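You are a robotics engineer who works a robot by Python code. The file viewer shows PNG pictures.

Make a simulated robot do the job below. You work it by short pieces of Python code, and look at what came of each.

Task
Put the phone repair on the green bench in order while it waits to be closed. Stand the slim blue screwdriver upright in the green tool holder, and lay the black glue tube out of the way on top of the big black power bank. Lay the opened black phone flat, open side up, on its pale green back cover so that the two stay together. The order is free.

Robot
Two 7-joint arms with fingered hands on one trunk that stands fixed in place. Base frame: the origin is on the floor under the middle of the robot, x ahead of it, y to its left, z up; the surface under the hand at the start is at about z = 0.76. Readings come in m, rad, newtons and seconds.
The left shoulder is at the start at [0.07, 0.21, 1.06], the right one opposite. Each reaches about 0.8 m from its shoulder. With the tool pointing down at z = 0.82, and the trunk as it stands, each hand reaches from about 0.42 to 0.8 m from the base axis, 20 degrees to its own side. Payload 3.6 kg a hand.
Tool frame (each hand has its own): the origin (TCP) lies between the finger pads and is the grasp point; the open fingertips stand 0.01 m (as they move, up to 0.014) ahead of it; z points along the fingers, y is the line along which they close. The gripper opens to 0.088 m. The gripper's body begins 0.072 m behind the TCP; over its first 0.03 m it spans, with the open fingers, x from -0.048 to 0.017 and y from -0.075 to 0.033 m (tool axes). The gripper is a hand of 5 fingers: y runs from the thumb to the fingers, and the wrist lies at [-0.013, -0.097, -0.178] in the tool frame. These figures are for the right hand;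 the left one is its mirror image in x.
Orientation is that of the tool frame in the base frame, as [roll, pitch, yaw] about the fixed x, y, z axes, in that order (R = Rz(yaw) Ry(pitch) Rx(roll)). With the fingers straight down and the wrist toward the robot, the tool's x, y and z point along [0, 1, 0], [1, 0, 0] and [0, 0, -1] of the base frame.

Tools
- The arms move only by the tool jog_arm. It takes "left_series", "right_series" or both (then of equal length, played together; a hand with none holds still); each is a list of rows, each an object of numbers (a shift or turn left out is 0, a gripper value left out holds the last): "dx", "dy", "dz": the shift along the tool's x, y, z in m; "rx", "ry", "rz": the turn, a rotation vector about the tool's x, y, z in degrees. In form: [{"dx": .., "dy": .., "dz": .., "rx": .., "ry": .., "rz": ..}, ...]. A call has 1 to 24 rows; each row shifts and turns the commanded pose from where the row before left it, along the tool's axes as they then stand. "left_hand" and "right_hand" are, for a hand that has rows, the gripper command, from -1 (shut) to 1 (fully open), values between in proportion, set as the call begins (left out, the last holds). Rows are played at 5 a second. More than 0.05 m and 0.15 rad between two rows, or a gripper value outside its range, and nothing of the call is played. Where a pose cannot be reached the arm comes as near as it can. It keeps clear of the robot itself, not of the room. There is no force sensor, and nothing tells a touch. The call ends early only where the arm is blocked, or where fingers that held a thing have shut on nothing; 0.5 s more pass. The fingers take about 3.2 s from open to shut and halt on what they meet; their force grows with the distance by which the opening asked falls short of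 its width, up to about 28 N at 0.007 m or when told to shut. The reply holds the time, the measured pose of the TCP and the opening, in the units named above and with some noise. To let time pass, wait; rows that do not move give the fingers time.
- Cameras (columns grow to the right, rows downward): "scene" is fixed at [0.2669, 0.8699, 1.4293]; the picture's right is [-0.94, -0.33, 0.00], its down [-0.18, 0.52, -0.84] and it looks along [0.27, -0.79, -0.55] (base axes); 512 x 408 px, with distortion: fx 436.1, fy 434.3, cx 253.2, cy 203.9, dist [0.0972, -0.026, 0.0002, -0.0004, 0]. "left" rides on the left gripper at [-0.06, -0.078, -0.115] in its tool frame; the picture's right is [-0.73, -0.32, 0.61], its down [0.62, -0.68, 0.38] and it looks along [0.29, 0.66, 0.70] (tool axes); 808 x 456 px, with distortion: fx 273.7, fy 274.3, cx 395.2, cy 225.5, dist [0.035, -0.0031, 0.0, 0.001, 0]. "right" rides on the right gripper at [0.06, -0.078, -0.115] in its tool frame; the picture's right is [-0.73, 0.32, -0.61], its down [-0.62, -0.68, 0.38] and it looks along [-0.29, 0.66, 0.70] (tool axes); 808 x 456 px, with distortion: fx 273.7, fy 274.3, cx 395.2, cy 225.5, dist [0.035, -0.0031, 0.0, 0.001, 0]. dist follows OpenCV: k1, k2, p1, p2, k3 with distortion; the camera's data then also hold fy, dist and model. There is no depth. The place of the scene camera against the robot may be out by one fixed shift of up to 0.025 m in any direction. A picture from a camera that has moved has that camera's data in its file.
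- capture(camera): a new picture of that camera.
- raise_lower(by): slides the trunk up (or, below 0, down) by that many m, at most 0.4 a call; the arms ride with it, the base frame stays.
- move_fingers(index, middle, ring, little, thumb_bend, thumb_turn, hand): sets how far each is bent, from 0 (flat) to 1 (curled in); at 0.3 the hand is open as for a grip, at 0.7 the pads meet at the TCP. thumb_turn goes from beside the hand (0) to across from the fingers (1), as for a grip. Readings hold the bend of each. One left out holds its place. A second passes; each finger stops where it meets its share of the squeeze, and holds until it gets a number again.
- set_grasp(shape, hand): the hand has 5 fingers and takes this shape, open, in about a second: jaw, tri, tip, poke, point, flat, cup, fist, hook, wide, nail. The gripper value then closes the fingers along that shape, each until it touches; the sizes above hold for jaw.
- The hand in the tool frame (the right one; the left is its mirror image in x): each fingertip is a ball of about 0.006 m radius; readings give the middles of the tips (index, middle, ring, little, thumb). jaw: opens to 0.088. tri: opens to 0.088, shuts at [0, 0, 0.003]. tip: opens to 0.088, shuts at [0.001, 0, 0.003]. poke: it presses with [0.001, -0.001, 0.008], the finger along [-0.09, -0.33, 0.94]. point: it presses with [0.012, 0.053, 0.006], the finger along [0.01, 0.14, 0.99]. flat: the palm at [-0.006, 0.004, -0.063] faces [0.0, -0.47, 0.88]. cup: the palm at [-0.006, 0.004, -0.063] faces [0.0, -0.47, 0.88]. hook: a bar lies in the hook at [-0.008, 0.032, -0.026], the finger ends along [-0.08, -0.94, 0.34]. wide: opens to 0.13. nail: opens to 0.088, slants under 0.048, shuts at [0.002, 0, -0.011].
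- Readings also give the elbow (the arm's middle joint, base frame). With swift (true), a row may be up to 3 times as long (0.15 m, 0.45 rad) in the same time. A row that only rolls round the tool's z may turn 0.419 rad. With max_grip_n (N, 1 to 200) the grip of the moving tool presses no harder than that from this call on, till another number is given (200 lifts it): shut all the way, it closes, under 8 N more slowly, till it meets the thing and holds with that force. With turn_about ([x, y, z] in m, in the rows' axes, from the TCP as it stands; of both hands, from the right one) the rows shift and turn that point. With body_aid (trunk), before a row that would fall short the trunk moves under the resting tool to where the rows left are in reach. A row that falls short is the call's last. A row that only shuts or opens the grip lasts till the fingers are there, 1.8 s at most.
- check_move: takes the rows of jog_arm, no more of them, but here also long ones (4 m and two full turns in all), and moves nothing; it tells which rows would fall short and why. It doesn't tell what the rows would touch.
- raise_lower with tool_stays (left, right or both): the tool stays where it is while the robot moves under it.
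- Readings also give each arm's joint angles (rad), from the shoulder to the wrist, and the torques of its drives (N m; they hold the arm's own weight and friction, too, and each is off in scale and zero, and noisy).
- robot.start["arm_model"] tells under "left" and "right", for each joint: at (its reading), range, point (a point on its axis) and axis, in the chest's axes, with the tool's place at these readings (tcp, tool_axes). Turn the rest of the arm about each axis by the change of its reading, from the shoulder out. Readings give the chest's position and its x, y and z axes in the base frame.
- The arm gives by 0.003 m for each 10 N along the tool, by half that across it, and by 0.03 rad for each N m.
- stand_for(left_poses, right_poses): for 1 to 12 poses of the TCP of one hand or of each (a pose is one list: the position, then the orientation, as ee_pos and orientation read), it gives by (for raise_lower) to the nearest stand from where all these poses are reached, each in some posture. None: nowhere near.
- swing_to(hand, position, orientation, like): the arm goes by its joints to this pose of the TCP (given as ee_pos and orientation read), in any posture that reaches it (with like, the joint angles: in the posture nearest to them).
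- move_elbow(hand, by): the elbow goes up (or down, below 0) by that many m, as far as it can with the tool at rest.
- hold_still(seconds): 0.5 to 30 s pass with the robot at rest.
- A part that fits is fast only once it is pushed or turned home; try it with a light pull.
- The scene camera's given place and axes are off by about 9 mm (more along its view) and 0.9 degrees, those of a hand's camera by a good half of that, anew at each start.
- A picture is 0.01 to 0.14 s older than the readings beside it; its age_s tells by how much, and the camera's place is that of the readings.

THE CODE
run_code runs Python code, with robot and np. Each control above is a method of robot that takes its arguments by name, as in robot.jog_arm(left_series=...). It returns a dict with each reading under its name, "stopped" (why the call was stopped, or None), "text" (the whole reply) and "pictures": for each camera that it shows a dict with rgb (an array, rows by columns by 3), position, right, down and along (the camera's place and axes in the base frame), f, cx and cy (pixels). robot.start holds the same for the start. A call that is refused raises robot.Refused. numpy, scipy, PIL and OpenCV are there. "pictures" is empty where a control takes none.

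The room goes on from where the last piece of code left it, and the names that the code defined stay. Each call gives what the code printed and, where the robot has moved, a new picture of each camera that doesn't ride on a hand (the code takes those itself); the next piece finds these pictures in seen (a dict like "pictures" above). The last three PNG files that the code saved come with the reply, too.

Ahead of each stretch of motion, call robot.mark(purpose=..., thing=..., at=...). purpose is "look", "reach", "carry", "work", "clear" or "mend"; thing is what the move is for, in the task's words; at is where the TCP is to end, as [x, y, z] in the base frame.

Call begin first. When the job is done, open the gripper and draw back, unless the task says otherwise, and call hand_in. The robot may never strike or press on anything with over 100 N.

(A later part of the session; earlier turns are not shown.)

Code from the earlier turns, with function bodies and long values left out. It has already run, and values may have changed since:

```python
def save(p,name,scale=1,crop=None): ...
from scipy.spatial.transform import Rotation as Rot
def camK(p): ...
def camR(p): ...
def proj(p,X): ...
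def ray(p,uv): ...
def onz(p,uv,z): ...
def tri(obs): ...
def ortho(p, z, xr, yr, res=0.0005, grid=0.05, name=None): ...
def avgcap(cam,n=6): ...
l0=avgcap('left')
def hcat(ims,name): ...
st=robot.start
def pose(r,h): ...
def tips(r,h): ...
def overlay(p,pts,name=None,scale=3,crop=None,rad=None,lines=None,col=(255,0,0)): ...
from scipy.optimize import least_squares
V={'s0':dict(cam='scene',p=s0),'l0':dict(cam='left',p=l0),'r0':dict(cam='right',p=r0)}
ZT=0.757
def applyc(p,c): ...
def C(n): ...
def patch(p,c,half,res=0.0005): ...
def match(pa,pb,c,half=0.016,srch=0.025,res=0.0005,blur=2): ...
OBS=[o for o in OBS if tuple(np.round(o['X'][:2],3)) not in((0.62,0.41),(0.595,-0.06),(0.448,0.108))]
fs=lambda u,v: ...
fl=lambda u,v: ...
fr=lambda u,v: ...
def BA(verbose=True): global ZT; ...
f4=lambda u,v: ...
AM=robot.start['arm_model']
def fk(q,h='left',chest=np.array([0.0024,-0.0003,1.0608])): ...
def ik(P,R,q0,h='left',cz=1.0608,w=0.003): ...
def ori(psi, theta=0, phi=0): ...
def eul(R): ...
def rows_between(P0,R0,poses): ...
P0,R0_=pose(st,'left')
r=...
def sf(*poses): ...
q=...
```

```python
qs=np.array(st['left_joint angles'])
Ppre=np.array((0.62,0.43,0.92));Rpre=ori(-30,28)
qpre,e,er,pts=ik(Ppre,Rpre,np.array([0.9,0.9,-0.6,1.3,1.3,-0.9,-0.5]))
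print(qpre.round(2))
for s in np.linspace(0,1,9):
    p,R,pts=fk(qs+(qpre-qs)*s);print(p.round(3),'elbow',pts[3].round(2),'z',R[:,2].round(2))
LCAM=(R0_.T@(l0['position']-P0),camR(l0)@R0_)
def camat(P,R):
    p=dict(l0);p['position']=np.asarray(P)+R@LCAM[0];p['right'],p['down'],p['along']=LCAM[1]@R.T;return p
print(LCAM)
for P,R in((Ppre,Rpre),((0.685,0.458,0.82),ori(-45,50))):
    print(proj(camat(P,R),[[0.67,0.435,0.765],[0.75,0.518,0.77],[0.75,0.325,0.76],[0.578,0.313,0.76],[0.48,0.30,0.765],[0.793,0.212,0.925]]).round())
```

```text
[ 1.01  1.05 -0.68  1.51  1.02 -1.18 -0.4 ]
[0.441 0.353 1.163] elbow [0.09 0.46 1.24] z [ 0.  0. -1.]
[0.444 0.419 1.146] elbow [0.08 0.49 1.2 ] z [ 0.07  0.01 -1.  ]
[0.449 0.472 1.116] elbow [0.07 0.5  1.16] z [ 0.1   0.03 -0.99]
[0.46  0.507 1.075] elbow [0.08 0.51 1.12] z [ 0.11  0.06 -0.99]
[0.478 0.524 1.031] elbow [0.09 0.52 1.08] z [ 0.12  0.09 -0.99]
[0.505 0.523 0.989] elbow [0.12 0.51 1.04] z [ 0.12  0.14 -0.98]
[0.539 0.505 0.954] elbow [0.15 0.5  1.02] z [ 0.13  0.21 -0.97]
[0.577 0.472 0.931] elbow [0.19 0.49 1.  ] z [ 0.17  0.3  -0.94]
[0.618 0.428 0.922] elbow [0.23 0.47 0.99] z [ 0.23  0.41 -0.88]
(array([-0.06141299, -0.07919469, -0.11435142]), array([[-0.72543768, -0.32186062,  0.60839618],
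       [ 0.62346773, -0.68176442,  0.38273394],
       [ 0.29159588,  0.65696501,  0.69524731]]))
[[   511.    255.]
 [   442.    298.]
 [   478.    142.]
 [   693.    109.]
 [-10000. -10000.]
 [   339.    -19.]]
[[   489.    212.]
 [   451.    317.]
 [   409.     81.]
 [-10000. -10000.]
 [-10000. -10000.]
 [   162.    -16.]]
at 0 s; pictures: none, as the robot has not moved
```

```python
robot.mark(purpose='reach',thing='black glue tube',at=[0.707,0.472,0.772])
r=robot.set_grasp(shape='tip',hand='left')
r=robot.swing_to(hand='left',position=Ppre.tolist(),orientation=eul(Rpre),like=qpre.tolist())
print(r['text'])
LAST=r
def addview(n,cam='left',k=5):
    V[n]=dict(cam=cam,p=avgcap(cam,k),r=LAST);return V[n]['p']
addview('l1');addview('s1','scene')
overlay(C('l1'),tips(LAST,'left'),'l.png',2,None,0.006)
overlay(C('s1'),tips(LAST,'left'),'s.png',3,None,0.006)
```

```text
time_s: 3.7
left_ee_pos: [0.6197, 0.4305, 0.9189]
left_orientation: [3.136, -0.484, 1.047]
left_finger_gap: 0.0876
left_shape: tip
left_bend: [0.3, 0.93, 0.95, 0.96, 0.3, 0.97]
left_fingertips: [[0.0008, 0.0492, 0.0019], [0.0079, -0.0034, -0.0404], [0.0219, -0.0076, -0.0463], [0.0304, -0.0081, -0.0514], [-0.0007, -0.0496, 0.0011]]
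left_joint angles: [1.016, 1.052, -0.688, 1.515, 1.025, -1.173, -0.398]
left_joint torques: [11.47, 5.13, 5.9, 2.27, -0.16, 0.45, 0.08]
left_elbow: [0.2273, 0.4692, 0.9922]
right_ee_pos: [0.5582, -0.1052, 1.1805]
right_orientation: [-3.138, 0.001, 1.568]
right_finger_gap: 0.0878
right_shape: jaw
right_bend: [0.3, 0.3, 0.3, 0.3, 0.3, 0.97]
right_fingertips: [[0.0052, 0.0492, 0.0022], [-0.0087, 0.0504, 0.0026], [-0.0229, 0.0494, 0.0001], [-0.0365, 0.0475, -0.016], [-0.0002, -0.0498, 0.0005]]
right_joint angles: [2.405, 0.464, -1.854, 1.379, -1.367, 1.412, -2.265]
right_joint torques: [9.03, -0.26, 5.86, -2.33, -0.28, -0.35, -0.01]
right_elbow: [0.2705, -0.3224, 1.2665]
trunk travel left (down, up): [-0.596, 0.344]
chest position: [0.0031, 0.0008, 1.0601]
chest axes: [[1.0, -0.0001, -0.0029], [0.0001, 1.0, -0.001], [0.0029, 0.001, 1.0]]
at 4 s; pictures: scene, l.png, s.png
```

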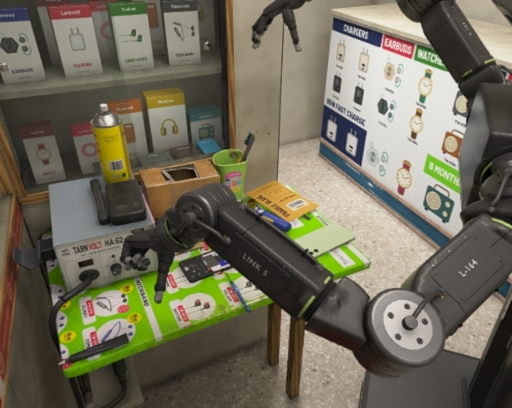

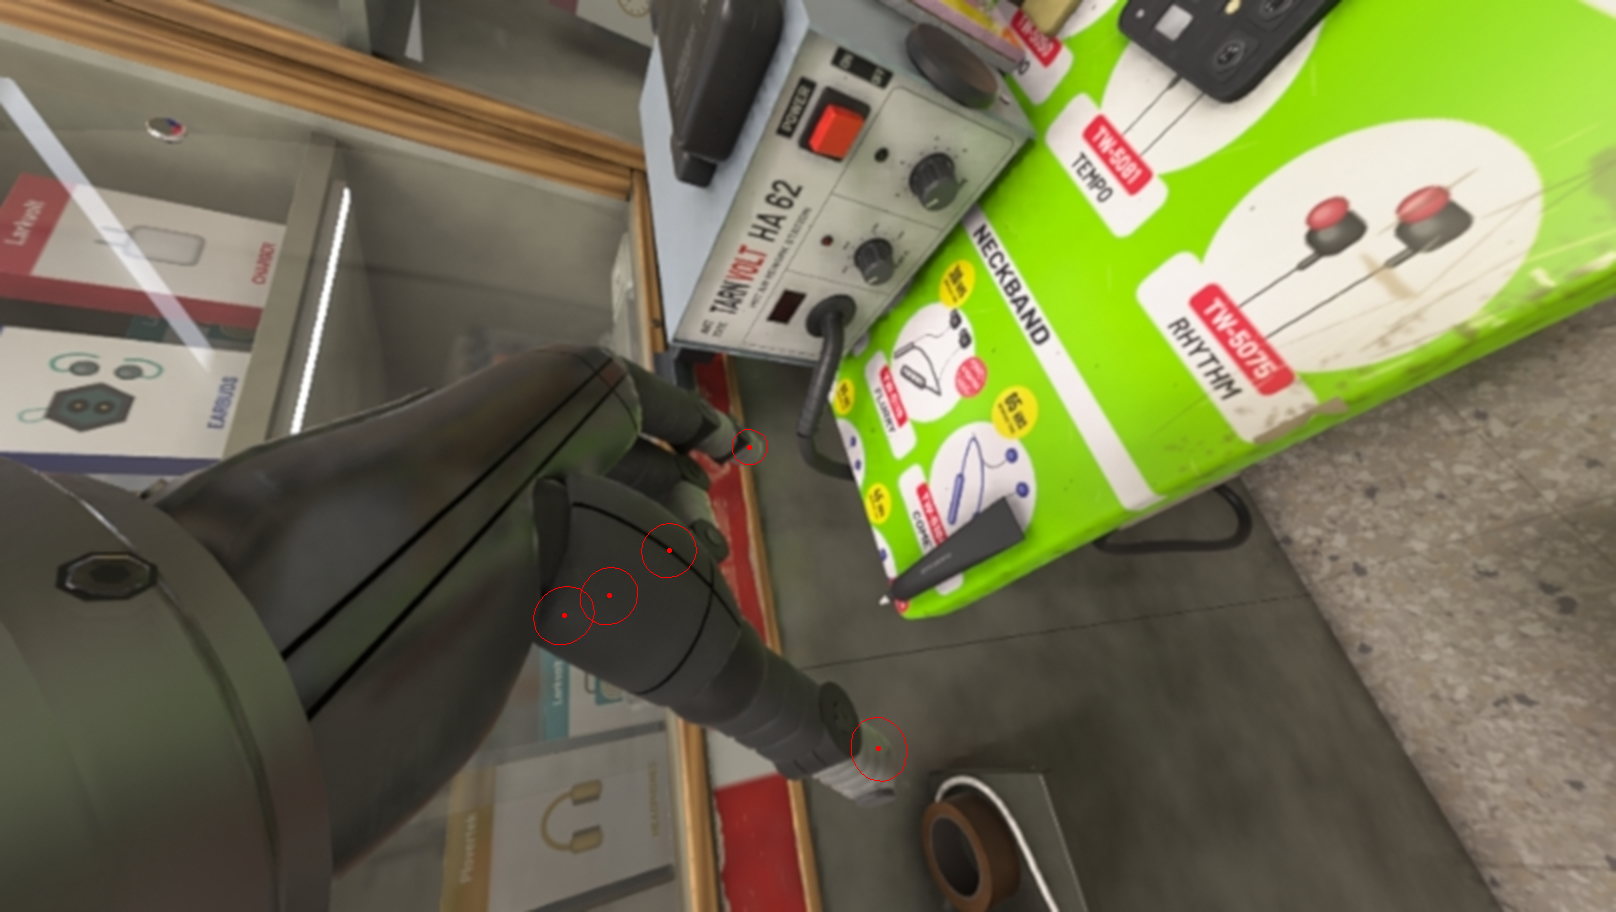

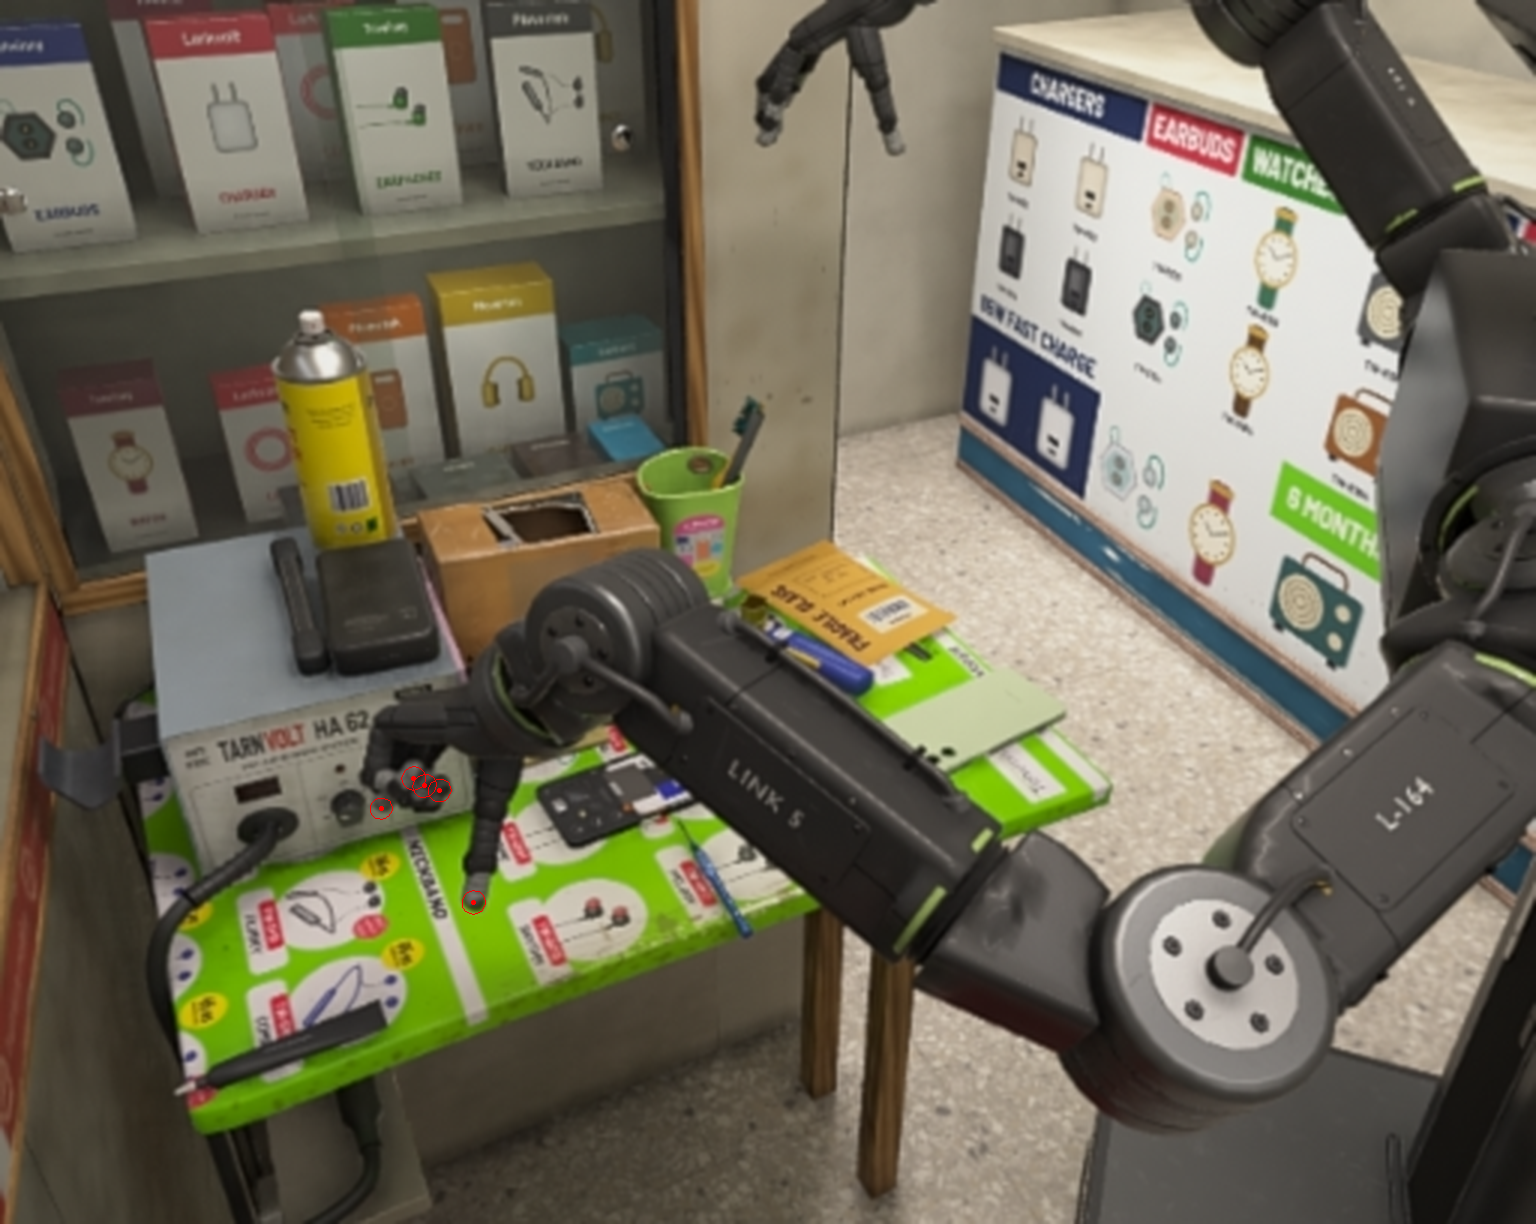

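```python
def addmatches(n,refs=('l0','r0','s0'),thr=0.88,srch=0.008,maxd=0.007,show=True):
    out=[]
    for o in OBS:
        if not o['plane']: continue
        ref=[k for k in refs if k in o['obs'] and k!=n]
        if not ref: continue
        pa=C(ref[0]);c=onz(pa,o['obs'][ref[0]],ZT)
        m=match(pa,C(n),c,srch=srch)
        if m and m[1]>thr and np.linalg.norm(m[0]-c)<maxd:
            o['obs'][n]=proj(C(n),m[0])[0];out.append((c[:2].round(2).tolist(),((m[0]-c)[:2]*1000).round(1).tolist(),round(float(m[1]),2)))
        else: o['obs'].pop(n,None)
    if show:
        for x in out: print(x)
addmatches('l1',srch=0.012,maxd=0.011)
f2=lambda u,v:np.array([u/2-.5,v/2-.5])
for o in OBS:
    if o.get('name')=='stFL': o['obs']['l1']=f2(672,343)
    if o.get('name')=='stFR': o['obs']['l1']=f2(809,27)
BA()
def chk(poses):
    P0,R0=pose(LAST,'left');t=robot.check_move(left_series=rows_between(P0,R0,poses))['text'];return t.split('\nleft fingertips')[0]
for psi in(-85,-95,-100,-105):
    print(psi,chk([((0.685,0.458,0.82),ori(-45,50)),((0.707,0.472,0.77),ori(-45,50)),((0.69,0.46,0.85),ori(-45,50)),((0.68,0.40,0.98),ori(-60,50)),((0.772,0.225,0.97),ori(psi,50)),((0.772,0.225,0.935),ori(psi,50))]))
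```

```text
([0.67, 0.27], [-0.3, 2.6], 0.95)
([0.57, 0.31], [-0.1, 2.6], 0.98)
([0.6, 0.35], [-0.1, 2.4], 0.95)
([0.69, 0.38], [0.1, 2.9], 0.95)
([0.72, 0.37], [0.2, 2.4], 0.98)
([0.75, 0.32], [-0.4, 2.5], 0.96)
([0.76, 0.37], [0.1, 2.1], 0.95)
([0.79, 0.39], [-0.3, 2.2], 0.95)
([0.78, 0.46], [0.0, 1.9], 0.94)
([0.7, 0.33], [0.0, 2.2], 0.94)
([0.72, 0.3], [0.1, 2.2], 0.95)
([0.81, 0.43], [-0.2, 1.8], 0.99)
scene [-11.4   0.2  -8.6  -3.9   7.3   1.4] +- [4.3 3.1 3.1 2.8 4.  2.4]
left [-1.5 -2.6 -3.7  3.2  6.   0.9] +- [1.9 1.9 2.7 3.3 2.7 3.4]
right [-1.5 -0.7  2.8  5.6 -4.2 -4.8] +- [2.3 2.2 2.9 3.6 4.3 3.5]
ZT 0.7635 +- 0.0027 pt sd [0.0025 0.0019]
l0 34 rms 0.3 [-0.1  0.1 -0.1  0.3  0.2  0.2]
l1 14 rms 0.19 [ 0.1 -0.1  0.  -0.1  0.2 -0.2]
r0 16 rms 0.21 [-0.  -0.   0.   0.4 -0.3 -0.3]
s0 34 rms 0.52 [0.]
-85 every row is in reach
-95 every row is in reach
-100 left hand would fall short: row 5, 6 (row 5: the arm is stretched; short by 0.009 m and 0.035 rad; no clear posture reaches the last pose from here; it does with the tool turned by [0.332, -0.052, 0.401] rad about the base axes; with body_aid the robot looks for a place from which the rows are in reach)
-105 left hand would fall short: row 5, 6 (row 5: the arm is stretched; short by 0.023 m and 0.087 rad; no clear posture reaches the last pose from here; it does with the tool turned by [0.14, -0.419, 0.279] rad about the base axes; with body_aid the robot looks for a place from which the rows are in reach)
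at 4 s; pictures: scene
```

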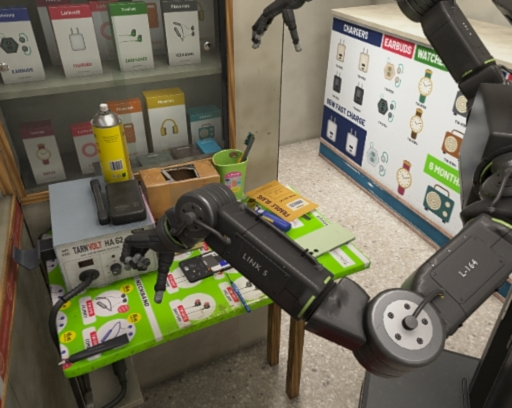

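```python
hcat([ortho(C(n),ZT+0.006,(0.63,0.79),(0.40,0.56),0.0002,0.02) for n in('s0','l1')],'a.png')
hcat([ortho(C(n),0.926,(0.69,0.89),(0.12,0.32),0.00036,0.02) for n in('s0','l0','r0')],'b.png')
overlay(C('l1'),None,'c.png',10,(425,230,535,320))
print('pb text',tri([(C('l0'),fl(353,535)),(C('r0'),f4(492,192))]))
```

```text
pb text (array([0.75120479, 0.23731429, 0.92623626]), [0.0004, 0.0004])
at 4 s; pictures: a.png, b.png, c.png
```

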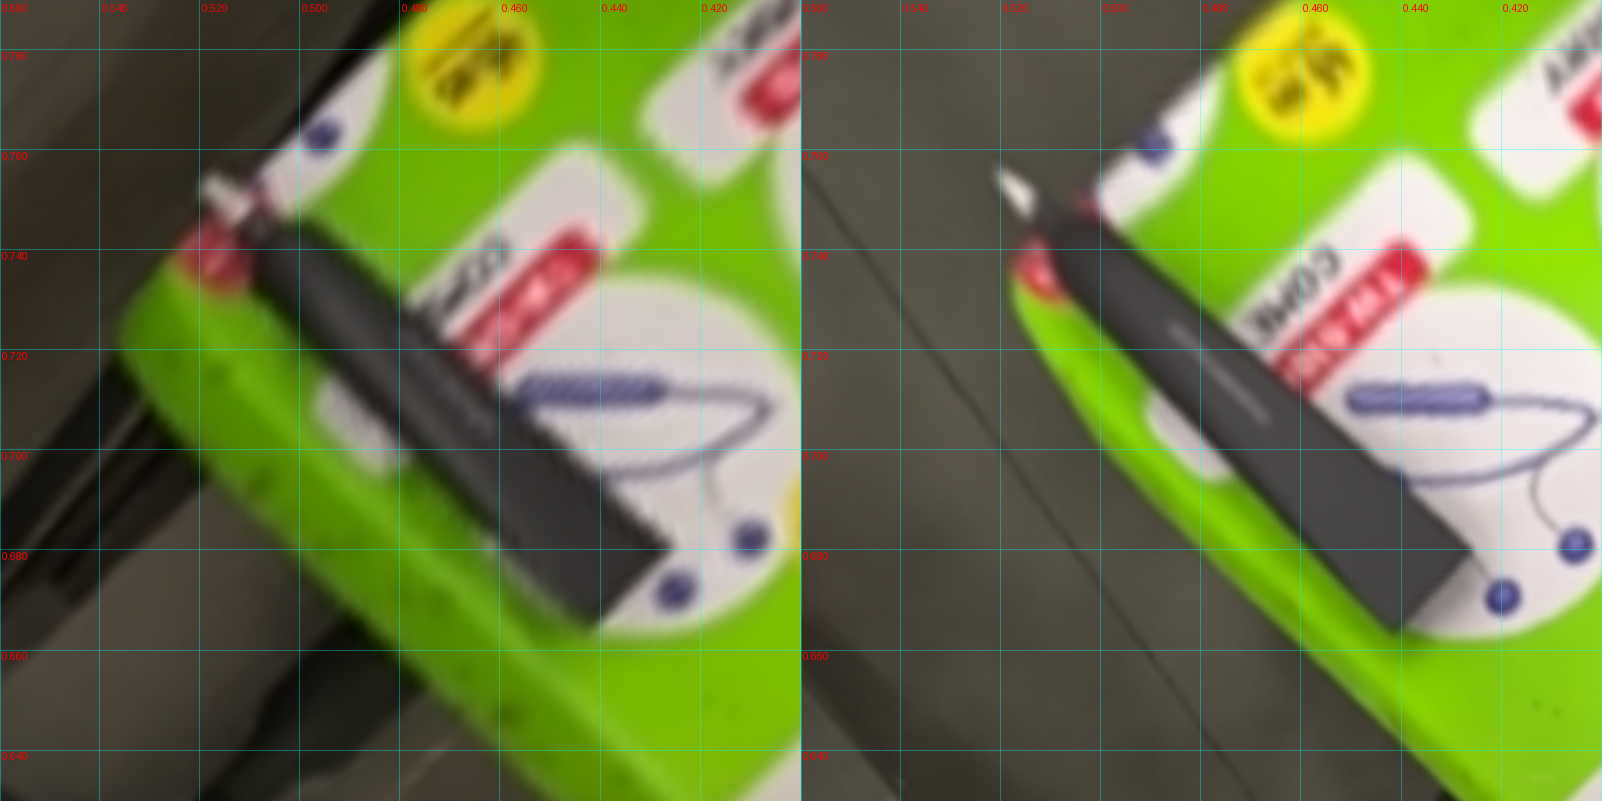

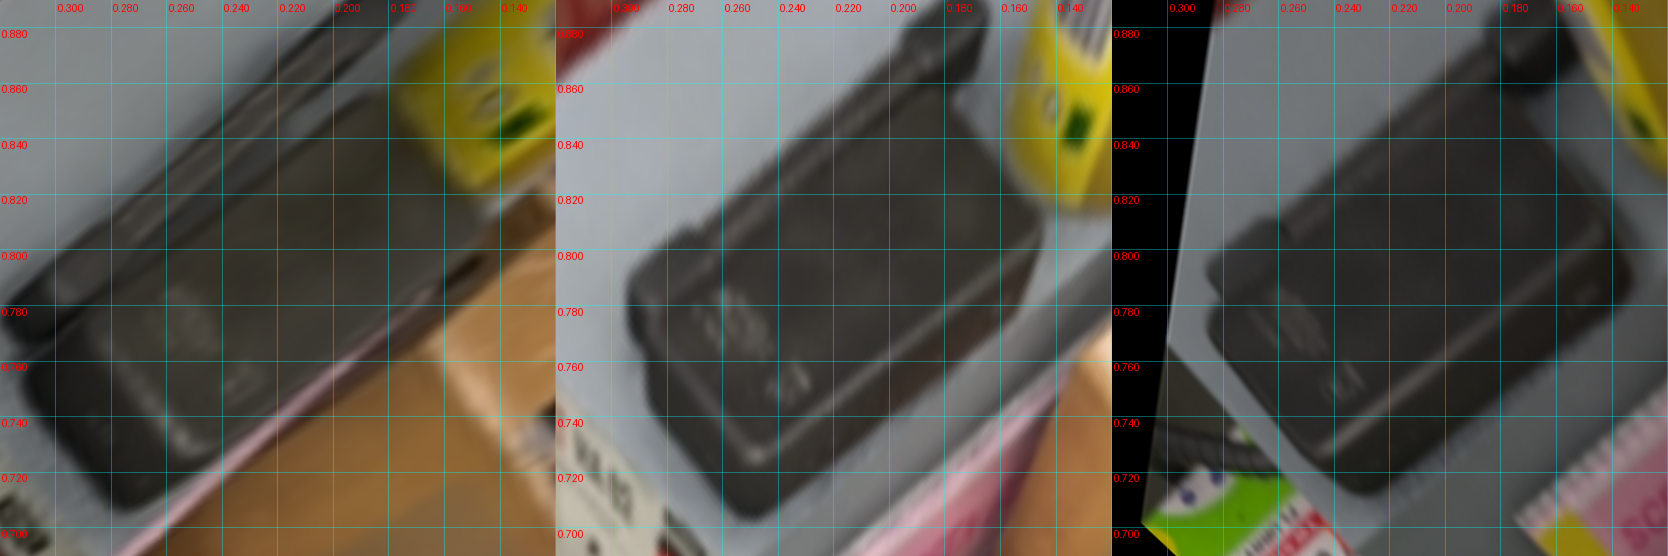

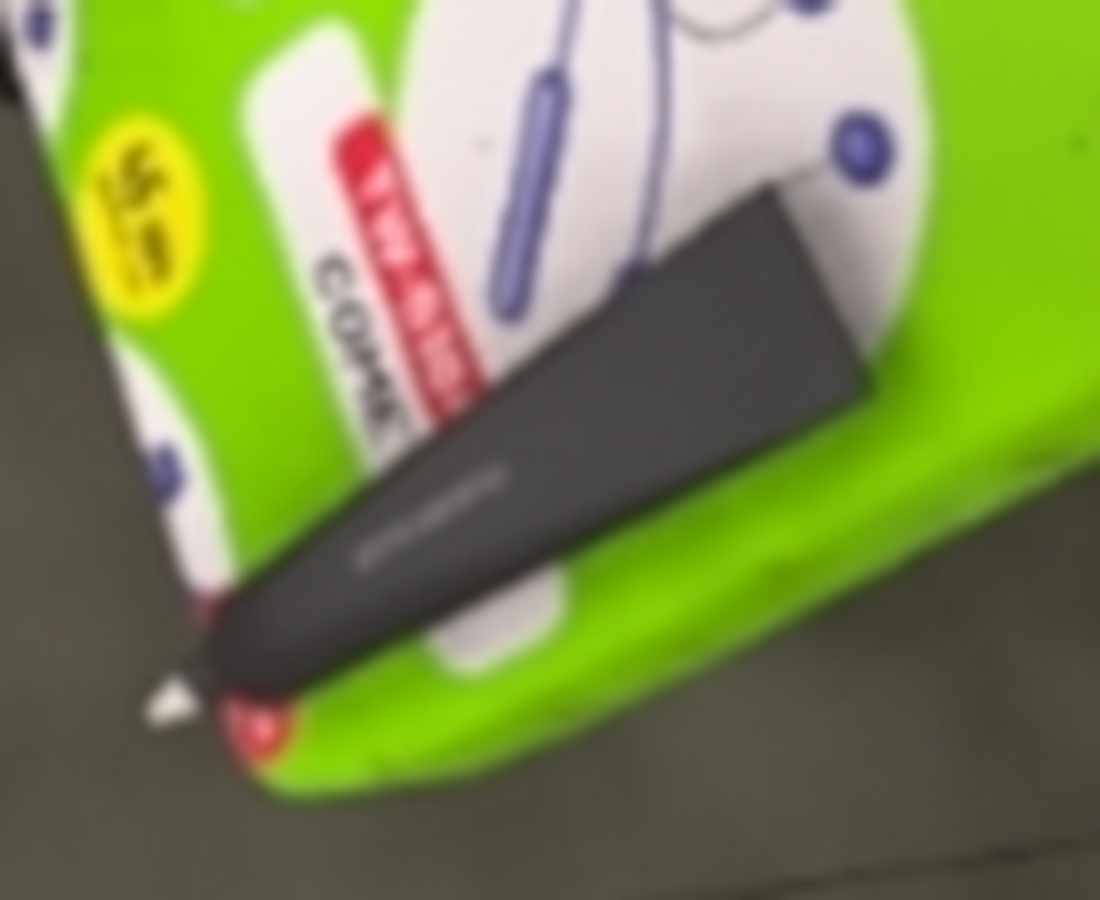

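```python
from scipy.interpolate import PchipInterpolator
from scipy.spatial.transform import RotationSpline
CMD=[Ppre.copy(),Rpre.copy()]
def plan(way,vmax=0.035,wmax=0.12,nmin=2,start=None):
    P0,R0=start or CMD
    Ps=np.array([P0]+[w[0] for w in way],float);Rs=Rot.from_matrix([R0]+[w[1] for w in way])
    seg=np.maximum(np.linalg.norm(np.diff(Ps,axis=0),axis=1)/vmax,(Rs[:-1].inv()*Rs[1:]).magnitude()/wmax)+1e-6
    t=np.r_[0,np.cumsum(seg)]
    fp=PchipInterpolator(t,Ps)
    Q=Rs.as_quat()
    for i in range(1,len(Q)):
        if Q[i]@Q[i-1]<0: Q[i]*=-1
    fq=PchipInterpolator(t,Q)
    tt=np.linspace(0,t[-1],400);pp=fp(tt);rr=Rot.from_quat(fq(tt))
    c=np.r_[0,np.cumsum(np.maximum(np.linalg.norm(np.diff(pp,axis=0),axis=1)/vmax,(rr[:-1].inv()*rr[1:]).magnitude()/wmax)+1e-9)]
    n=nmin
    while True:
        w=np.minimum(1,np.minimum(np.arange(1,n+1)/3,np.arange(n,0,-1)/3.5))
        if w.sum()>=c[-1]: break
        n+=1
    ts=np.interp(np.cumsum(w)/w.sum()*c[-1],c,tt)
    return [(fp(x),Rot.from_quat(fq(x)).as_matrix()) for x in ts]
def brief(r):
    P,R=pose(r,'left')
    print('t',r['time_s'],'stopped',r['stopped'],'pos',P,'err mm',((P-CMD[0])*1000).round(1),'rot err',Rot.from_matrix(R@CMD[1].T).as_rotvec().round(3),'gap',r['left_finger_gap'])
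    print(' tips',r['left_fingertips'],'bend',r['left_bend']);print(' q',r['left_joint angles'],'tau',r['left_joint torques'],'elbow',r['left_elbow'],'chest',r['chest position'])
    ex=[l for l in r['text'].split('\n') if not l.startswith(('left_','right_','time_s','trunk travel','chest '))]
    if ex: print(ex)
def play(poses,grip=None,**kw):
    global LAST
    rows=rows_between(CMD[0],CMD[1],poses)
    for i in range(0,len(rows),24):
        a=dict(kw)
        if grip is not None: a['left_hand']=float(grip)
        LAST=robot.jog_arm(left_series=rows[i:i+24],**a)
        k=min(i+24,len(rows))-1
        CMD[0],CMD[1]=np.array(poses[k][0],float),poses[k][1]
        brief(LAST)
        if LAST['stopped']: break
    return LAST
def go(way,grip=None,vmax=0.035,wmax=0.12,nmin=2,**kw): return play(plan(way,vmax,wmax,nmin),grip,**kw)
gv=lambda gap:gap/0.044-1
Rt=ori(-44.3,55); pinch=np.array([0.711,0.474,ZT+0.0078]); Pt=pinch-0.003*Rt[:,2]
go([(Pt+[0,0,0.032],Rt)],grip=gv(0.04))
addview('l2');addview('s2','scene')
addmatches('l2',refs=('l1',));BA()
overlay(C('l2'),tips(LAST,'left')[[0,4]],'l.png',2,None,0.006)
overlay(C('s2'),tips(LAST,'left')[[0,4]],'s.png',6,(30,260,250,400),0.006)
```

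```text
t 5.5 stopped None pos [0.709  0.4712 0.8055] err mm [-0.3 -1.   0.4] rot err [-0.006 -0.001 -0.003] gap 0.0397
 tips [[-0.0005, 0.0254, 0.0029], [0.0074, -0.0034, -0.0399], [0.0213, -0.0058, -0.0462], [0.0302, -0.008, -0.0517], [-0.0006, -0.027, 0.0025]] bend [0.52, 0.93, 0.95, 0.96, 0.53, 1.0]
 q [0.885, 0.869, -0.808, 1.087, 0.885, -0.457, -0.92] tau [12.05, 4.76, 4.72, 2.27, 0.01, 0.69, 0.02] elbow [0.2503, 0.4315, 0.9389] chest [0.0033, 0.0008, 1.0601]
["left joints allow a turn about the tool's z of: [1.222, -1.222]"]
([0.69, 0.38], [-4.1, 0.7], 0.98)
([0.72, 0.37], [-5.3, 1.2], 0.99)
([0.76, 0.37], [-6.1, 1.0], 0.98)
([0.79, 0.39], [-6.7, 0.3], 0.97)
([0.78, 0.46], [-6.1, -1.2], 0.95)
scene [-11.8   2.   -8.6  -3.5   7.3   1.4] +- [4.  2.7 2.7 2.8 3.7 2.2]
left [-1.1 -2.  -2.3  3.4  7.   0.4] +- [1.5 1.7 2.3 3.  2.1 2.8]
right [-1.7 -0.5  3.9  5.6 -3.8 -5.4] +- [2.2 2.  2.7 3.4 4.2 3.3]
ZT 0.7614 +- 0.0019 pt sd [0.0022 0.0017]
l0 34 rms 0.3 [-0.2  0.1 -0.1  0.3 -0.3  0.3]
l1 14 rms 0.2 [ 0.3 -0.2 -0.   0.3  0.8  0. ]
l2 5 rms 0.05 [-0.1  0.1  0.1 -0.3 -0.1 -0.3]
r0 16 rms 0.21 [-0.  -0.   0.1  0.4 -0.2 -0.3]
s0 34 rms 0.52 [0.]
at 6 s; pictures: scene, l.png, s.png
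```

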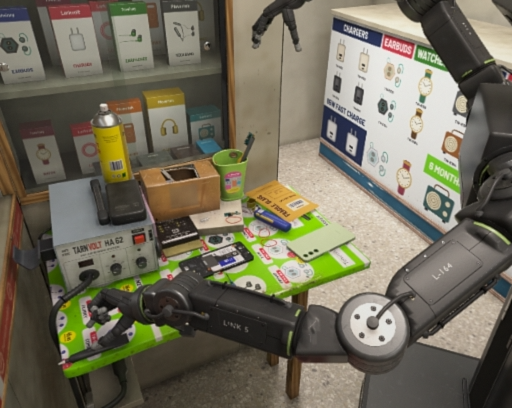

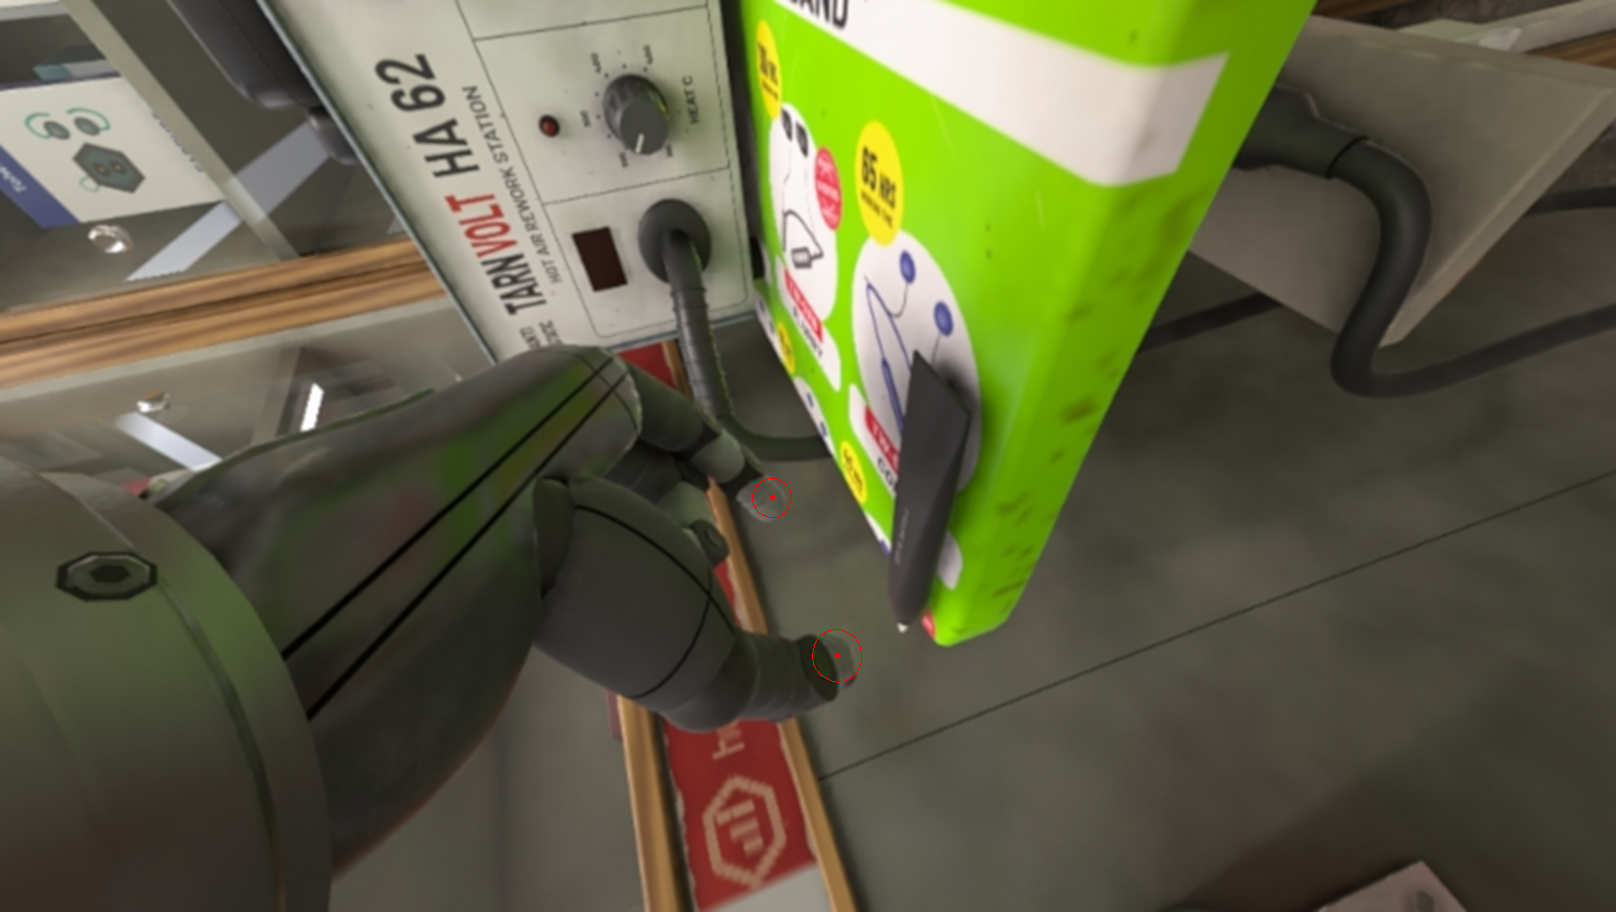

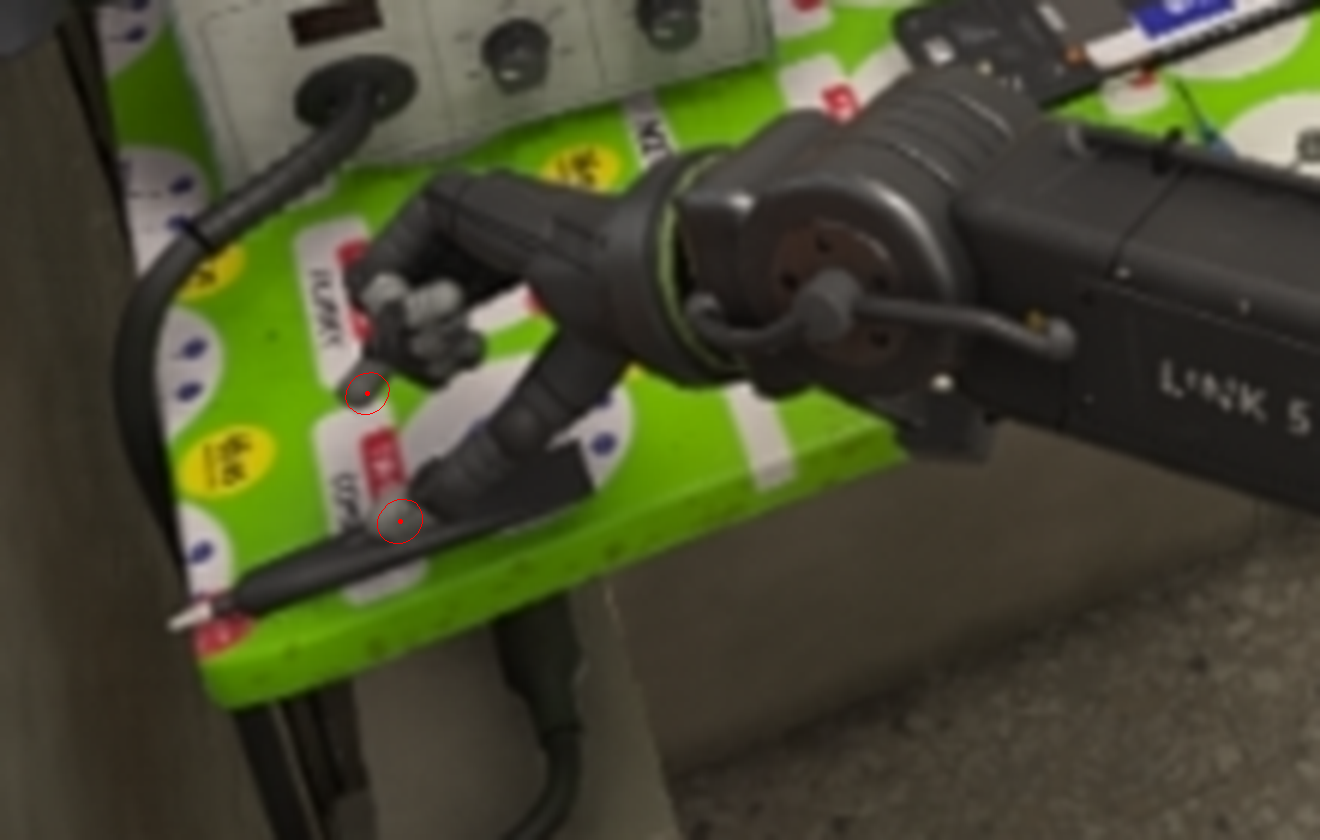

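```python
fc=lambda u,v,s,x0,y0:np.array([u/s+x0-.5,v/s+y0-.5])
A,e1=tri([(C('l1'),fc(772,180,10,425,230)),(C('l2'),f2(917,349)),(C('s2'),fc(578,441,6,30,260))])
B,e2=tri([(C('l1'),fc(880,393,10,425,230)),(C('l2'),f2(972,413)),(C('s2'),fc(593,493,6,30,260))])
N,e3=tri([(C('l1'),fc(147,716,10,425,230)),(C('l2'),f2(902,631)),(C('s2'),fc(170,628,6,30,260))])
print(A.round(4),e1,B.round(4),e2,N.round(4),e3)
M=(A+B)/2;t=(N-M)/np.linalg.norm(N-M);print(M,t,np.degrees(np.arctan2(t[1],t[0])),np.linalg.norm(N-M),M+0.056*t)
T=tips(LAST,'left')[[0,4]];print(T,T.mean(0))
overlay(C('l2'),np.vstack([T,T-[0,0,0.034]]),'l.png',6,(340,160,540,360),0.006,lines=[[M,N]])
```

```text
[0.6813 0.426  0.7668] [0.0002, 0.0003, 0.0001] [0.6651 0.4422 0.7666] [0.0007, 0.0001, 0.0007] [0.7546 0.5203 0.7682] [0.0007, 0.0002, 0.0006]
[0.67318674 0.43405676 0.76667776] [0.68637709 0.72712557 0.01322458] 46.65126635897153 0.11866620173195562 [0.71162385 0.47477579 0.76741834]
[[0.72859735 0.45489207 0.80354671]
 [0.69092239 0.49131343 0.80343601]] [0.70975987 0.47310275 0.80349136]
at 6 s; pictures: l.png
```

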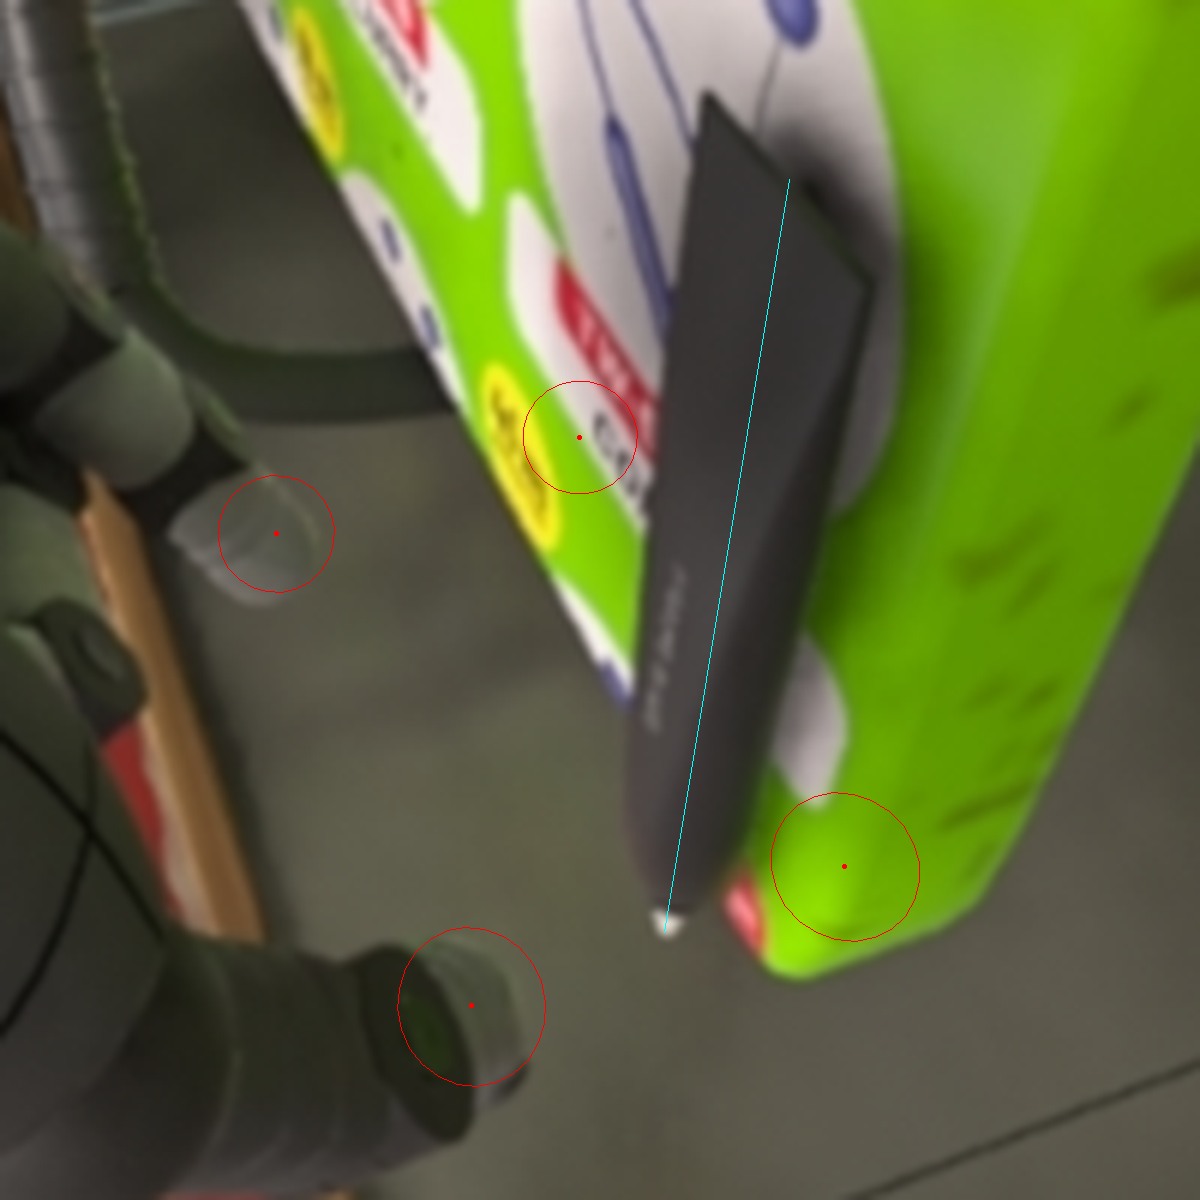

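```python
go([(CMD[0]+[0.0015,0.0015,-0.0362],CMD[1])],vmax=0.015)
addview('l3');addview('s3','scene')
T=tips(LAST,'left')[[0,4]];print(T)
overlay(C('l3'),T,'l.png',6,(320,160,520,360),0.006,lines=[[M,N]])
overlay(C('s3'),T,'s.png',6,(30,260,250,400),0.006)
```

```text
t 6.9 stopped None pos [0.7113 0.4739 0.7691] err mm [0.5 0.2 0.2] rot err [-0.003 -0.001 -0.001] gap 0.0398
 tips [[-0.0005, 0.0254, 0.0029], [0.0074, -0.0034, -0.0399], [0.0213, -0.0058, -0.0462], [0.0302, -0.008, -0.0517], [-0.0006, -0.027, 0.0025]] bend [0.52, 0.93, 0.95, 0.96, 0.52, 1.0]
 q [0.867, 0.82, -0.836, 0.977, 0.937, -0.363, -0.993] tau [13.06, 5.04, 4.57, 2.52, 0.02, 0.72, 0.06] elbow [0.2517, 0.4218, 0.9328] chest [0.0032, 0.0008, 1.0601]
["left joints allow a turn about the tool's z of: [1.047, -2.094]"]
[[0.73091616 0.45762159 0.76709013]
 [0.69319489 0.49399515 0.76709998]]
at 7 s; pictures: scene, l.png, s.png
```

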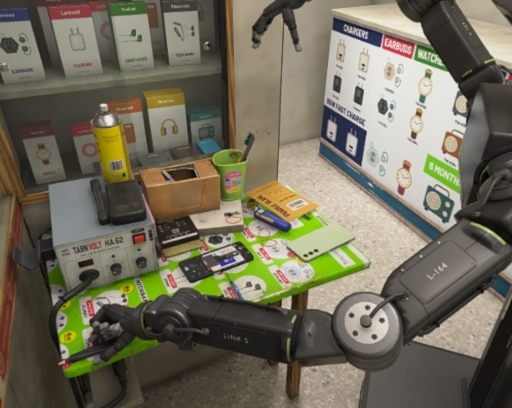

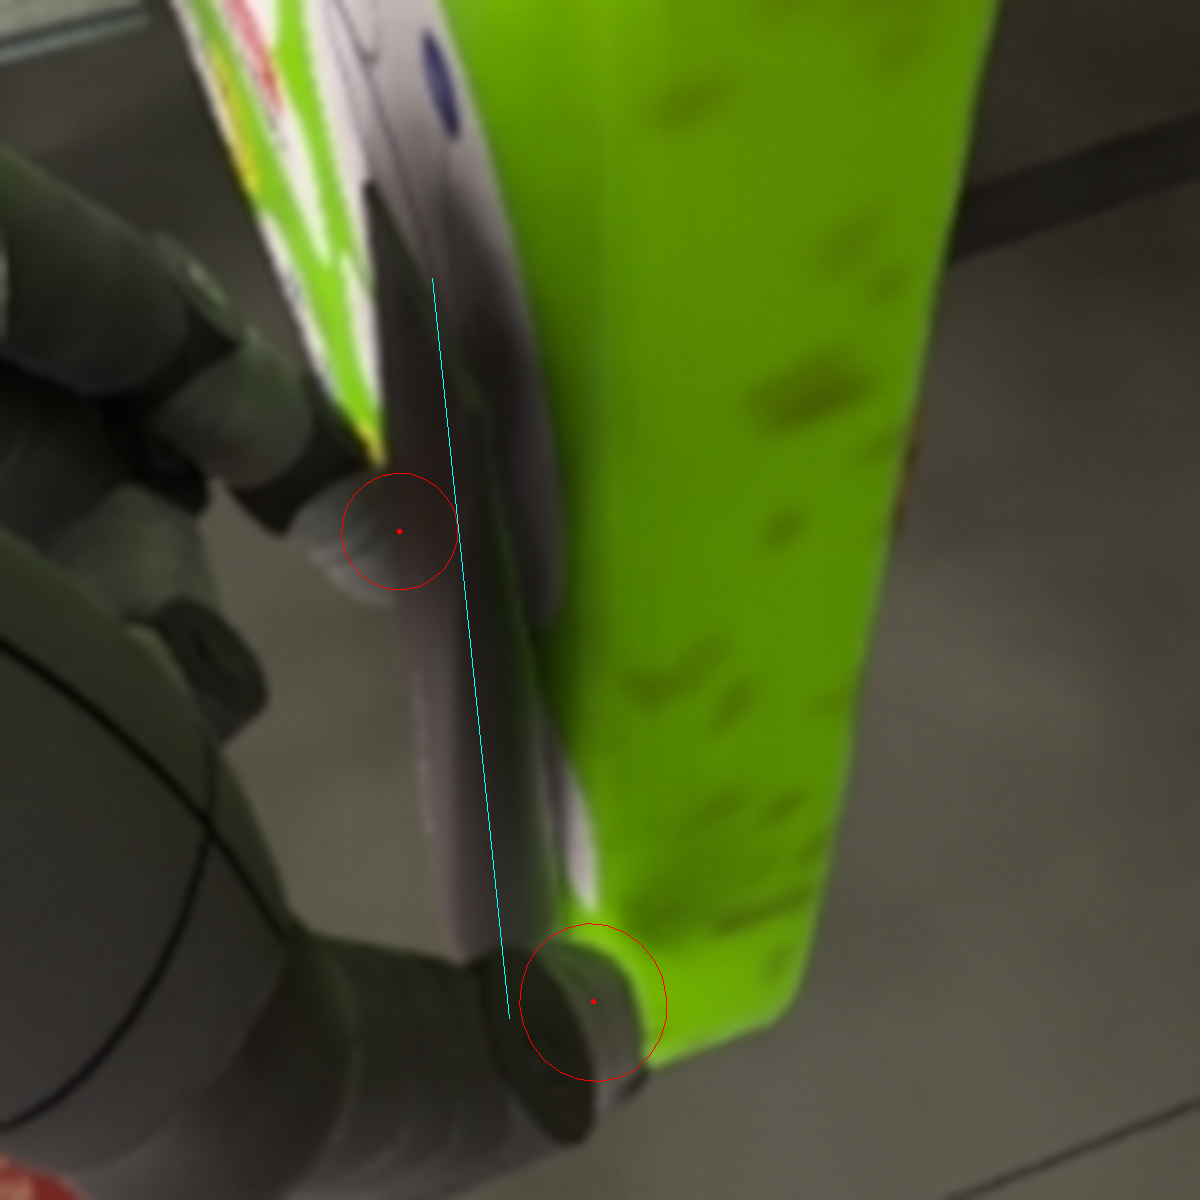

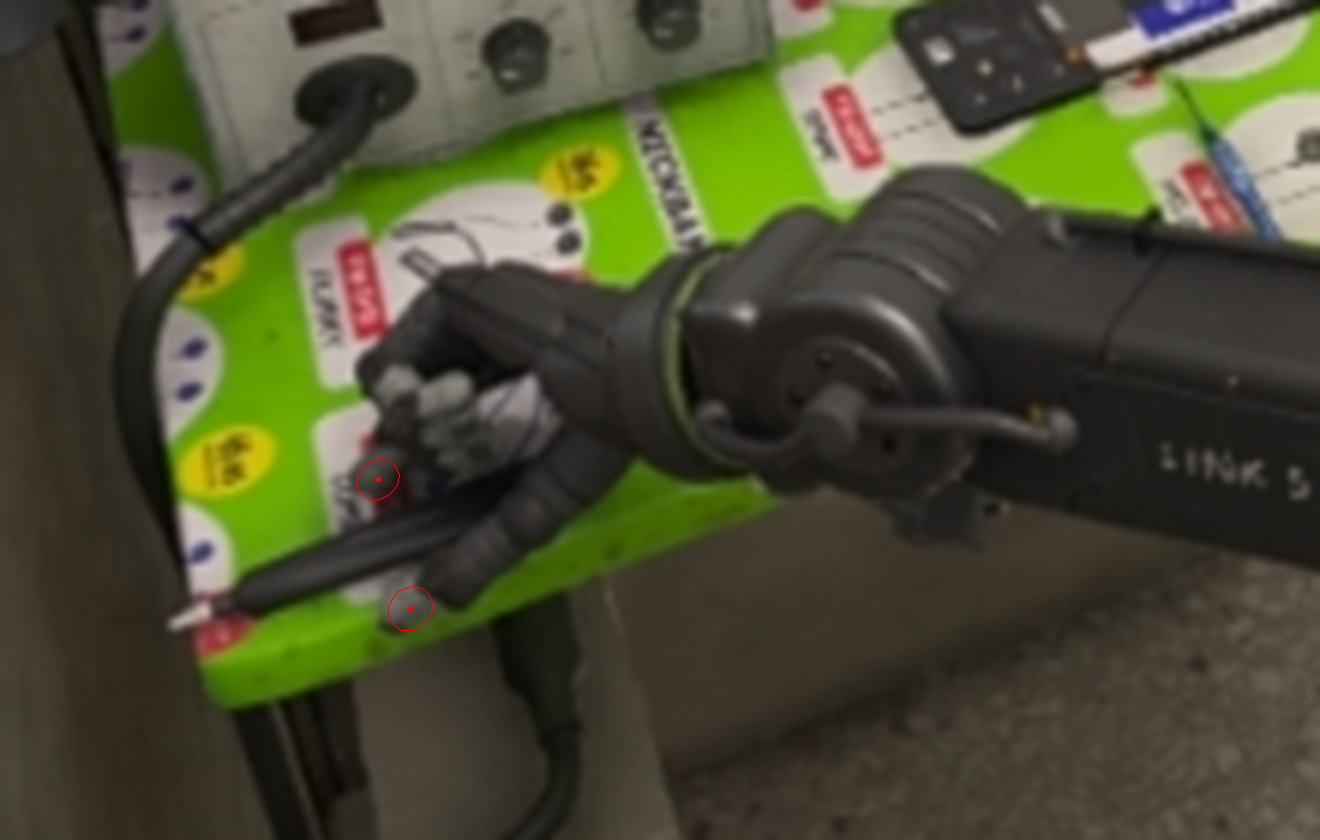

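```python
P=CMD[0]+[0,0,-0.0007]
play([(P,CMD[1]),(P,CMD[1]),(P,CMD[1]),(P,CMD[1]),(P,CMD[1])],grip=-1,max_grip_n=8)
addview('l4',k=3);addview('s4','scene',3)
T=tips(LAST,'left')[[0,4]];print(T)
overlay(C('l4'),T,'l.png',5,(320,160,520,360),0.006,lines=[[M,N]])
overlay(C('s4'),T,'s.png',6,(30,260,250,400),0.006)
```

```text
t 9.3 stopped None pos [0.7113 0.4736 0.767 ] err mm [ 0.5 -0.1 -1.2] rot err [-0.003 -0.001 -0.001] gap 0.0148
 tips [[0.0004, 0.0132, 0.0042], [0.0074, -0.0025, -0.0462], [0.0207, -0.0047, -0.0519], [0.0309, -0.0056, -0.057], [0.0001, -0.0163, 0.0026]] bend [0.62, 0.98, 0.99, 1.0, 0.62, 1.0]
 q [0.867, 0.817, -0.836, 0.974, 0.935, -0.363, -0.993] tau [12.62, 4.6, 4.76, 3.07, 0.03, 0.78, 0.03] elbow [0.2522, 0.4189, 0.9286] chest [0.003, 0.0008, 1.0601]
["left joints allow a turn about the tool's z of: [1.047, -2.094]"]
[[0.72330228 0.46698424 0.76494645]
 [0.70118034 0.48655881 0.76554336]]
at 9 s; pictures: scene, l.png, s.png
```

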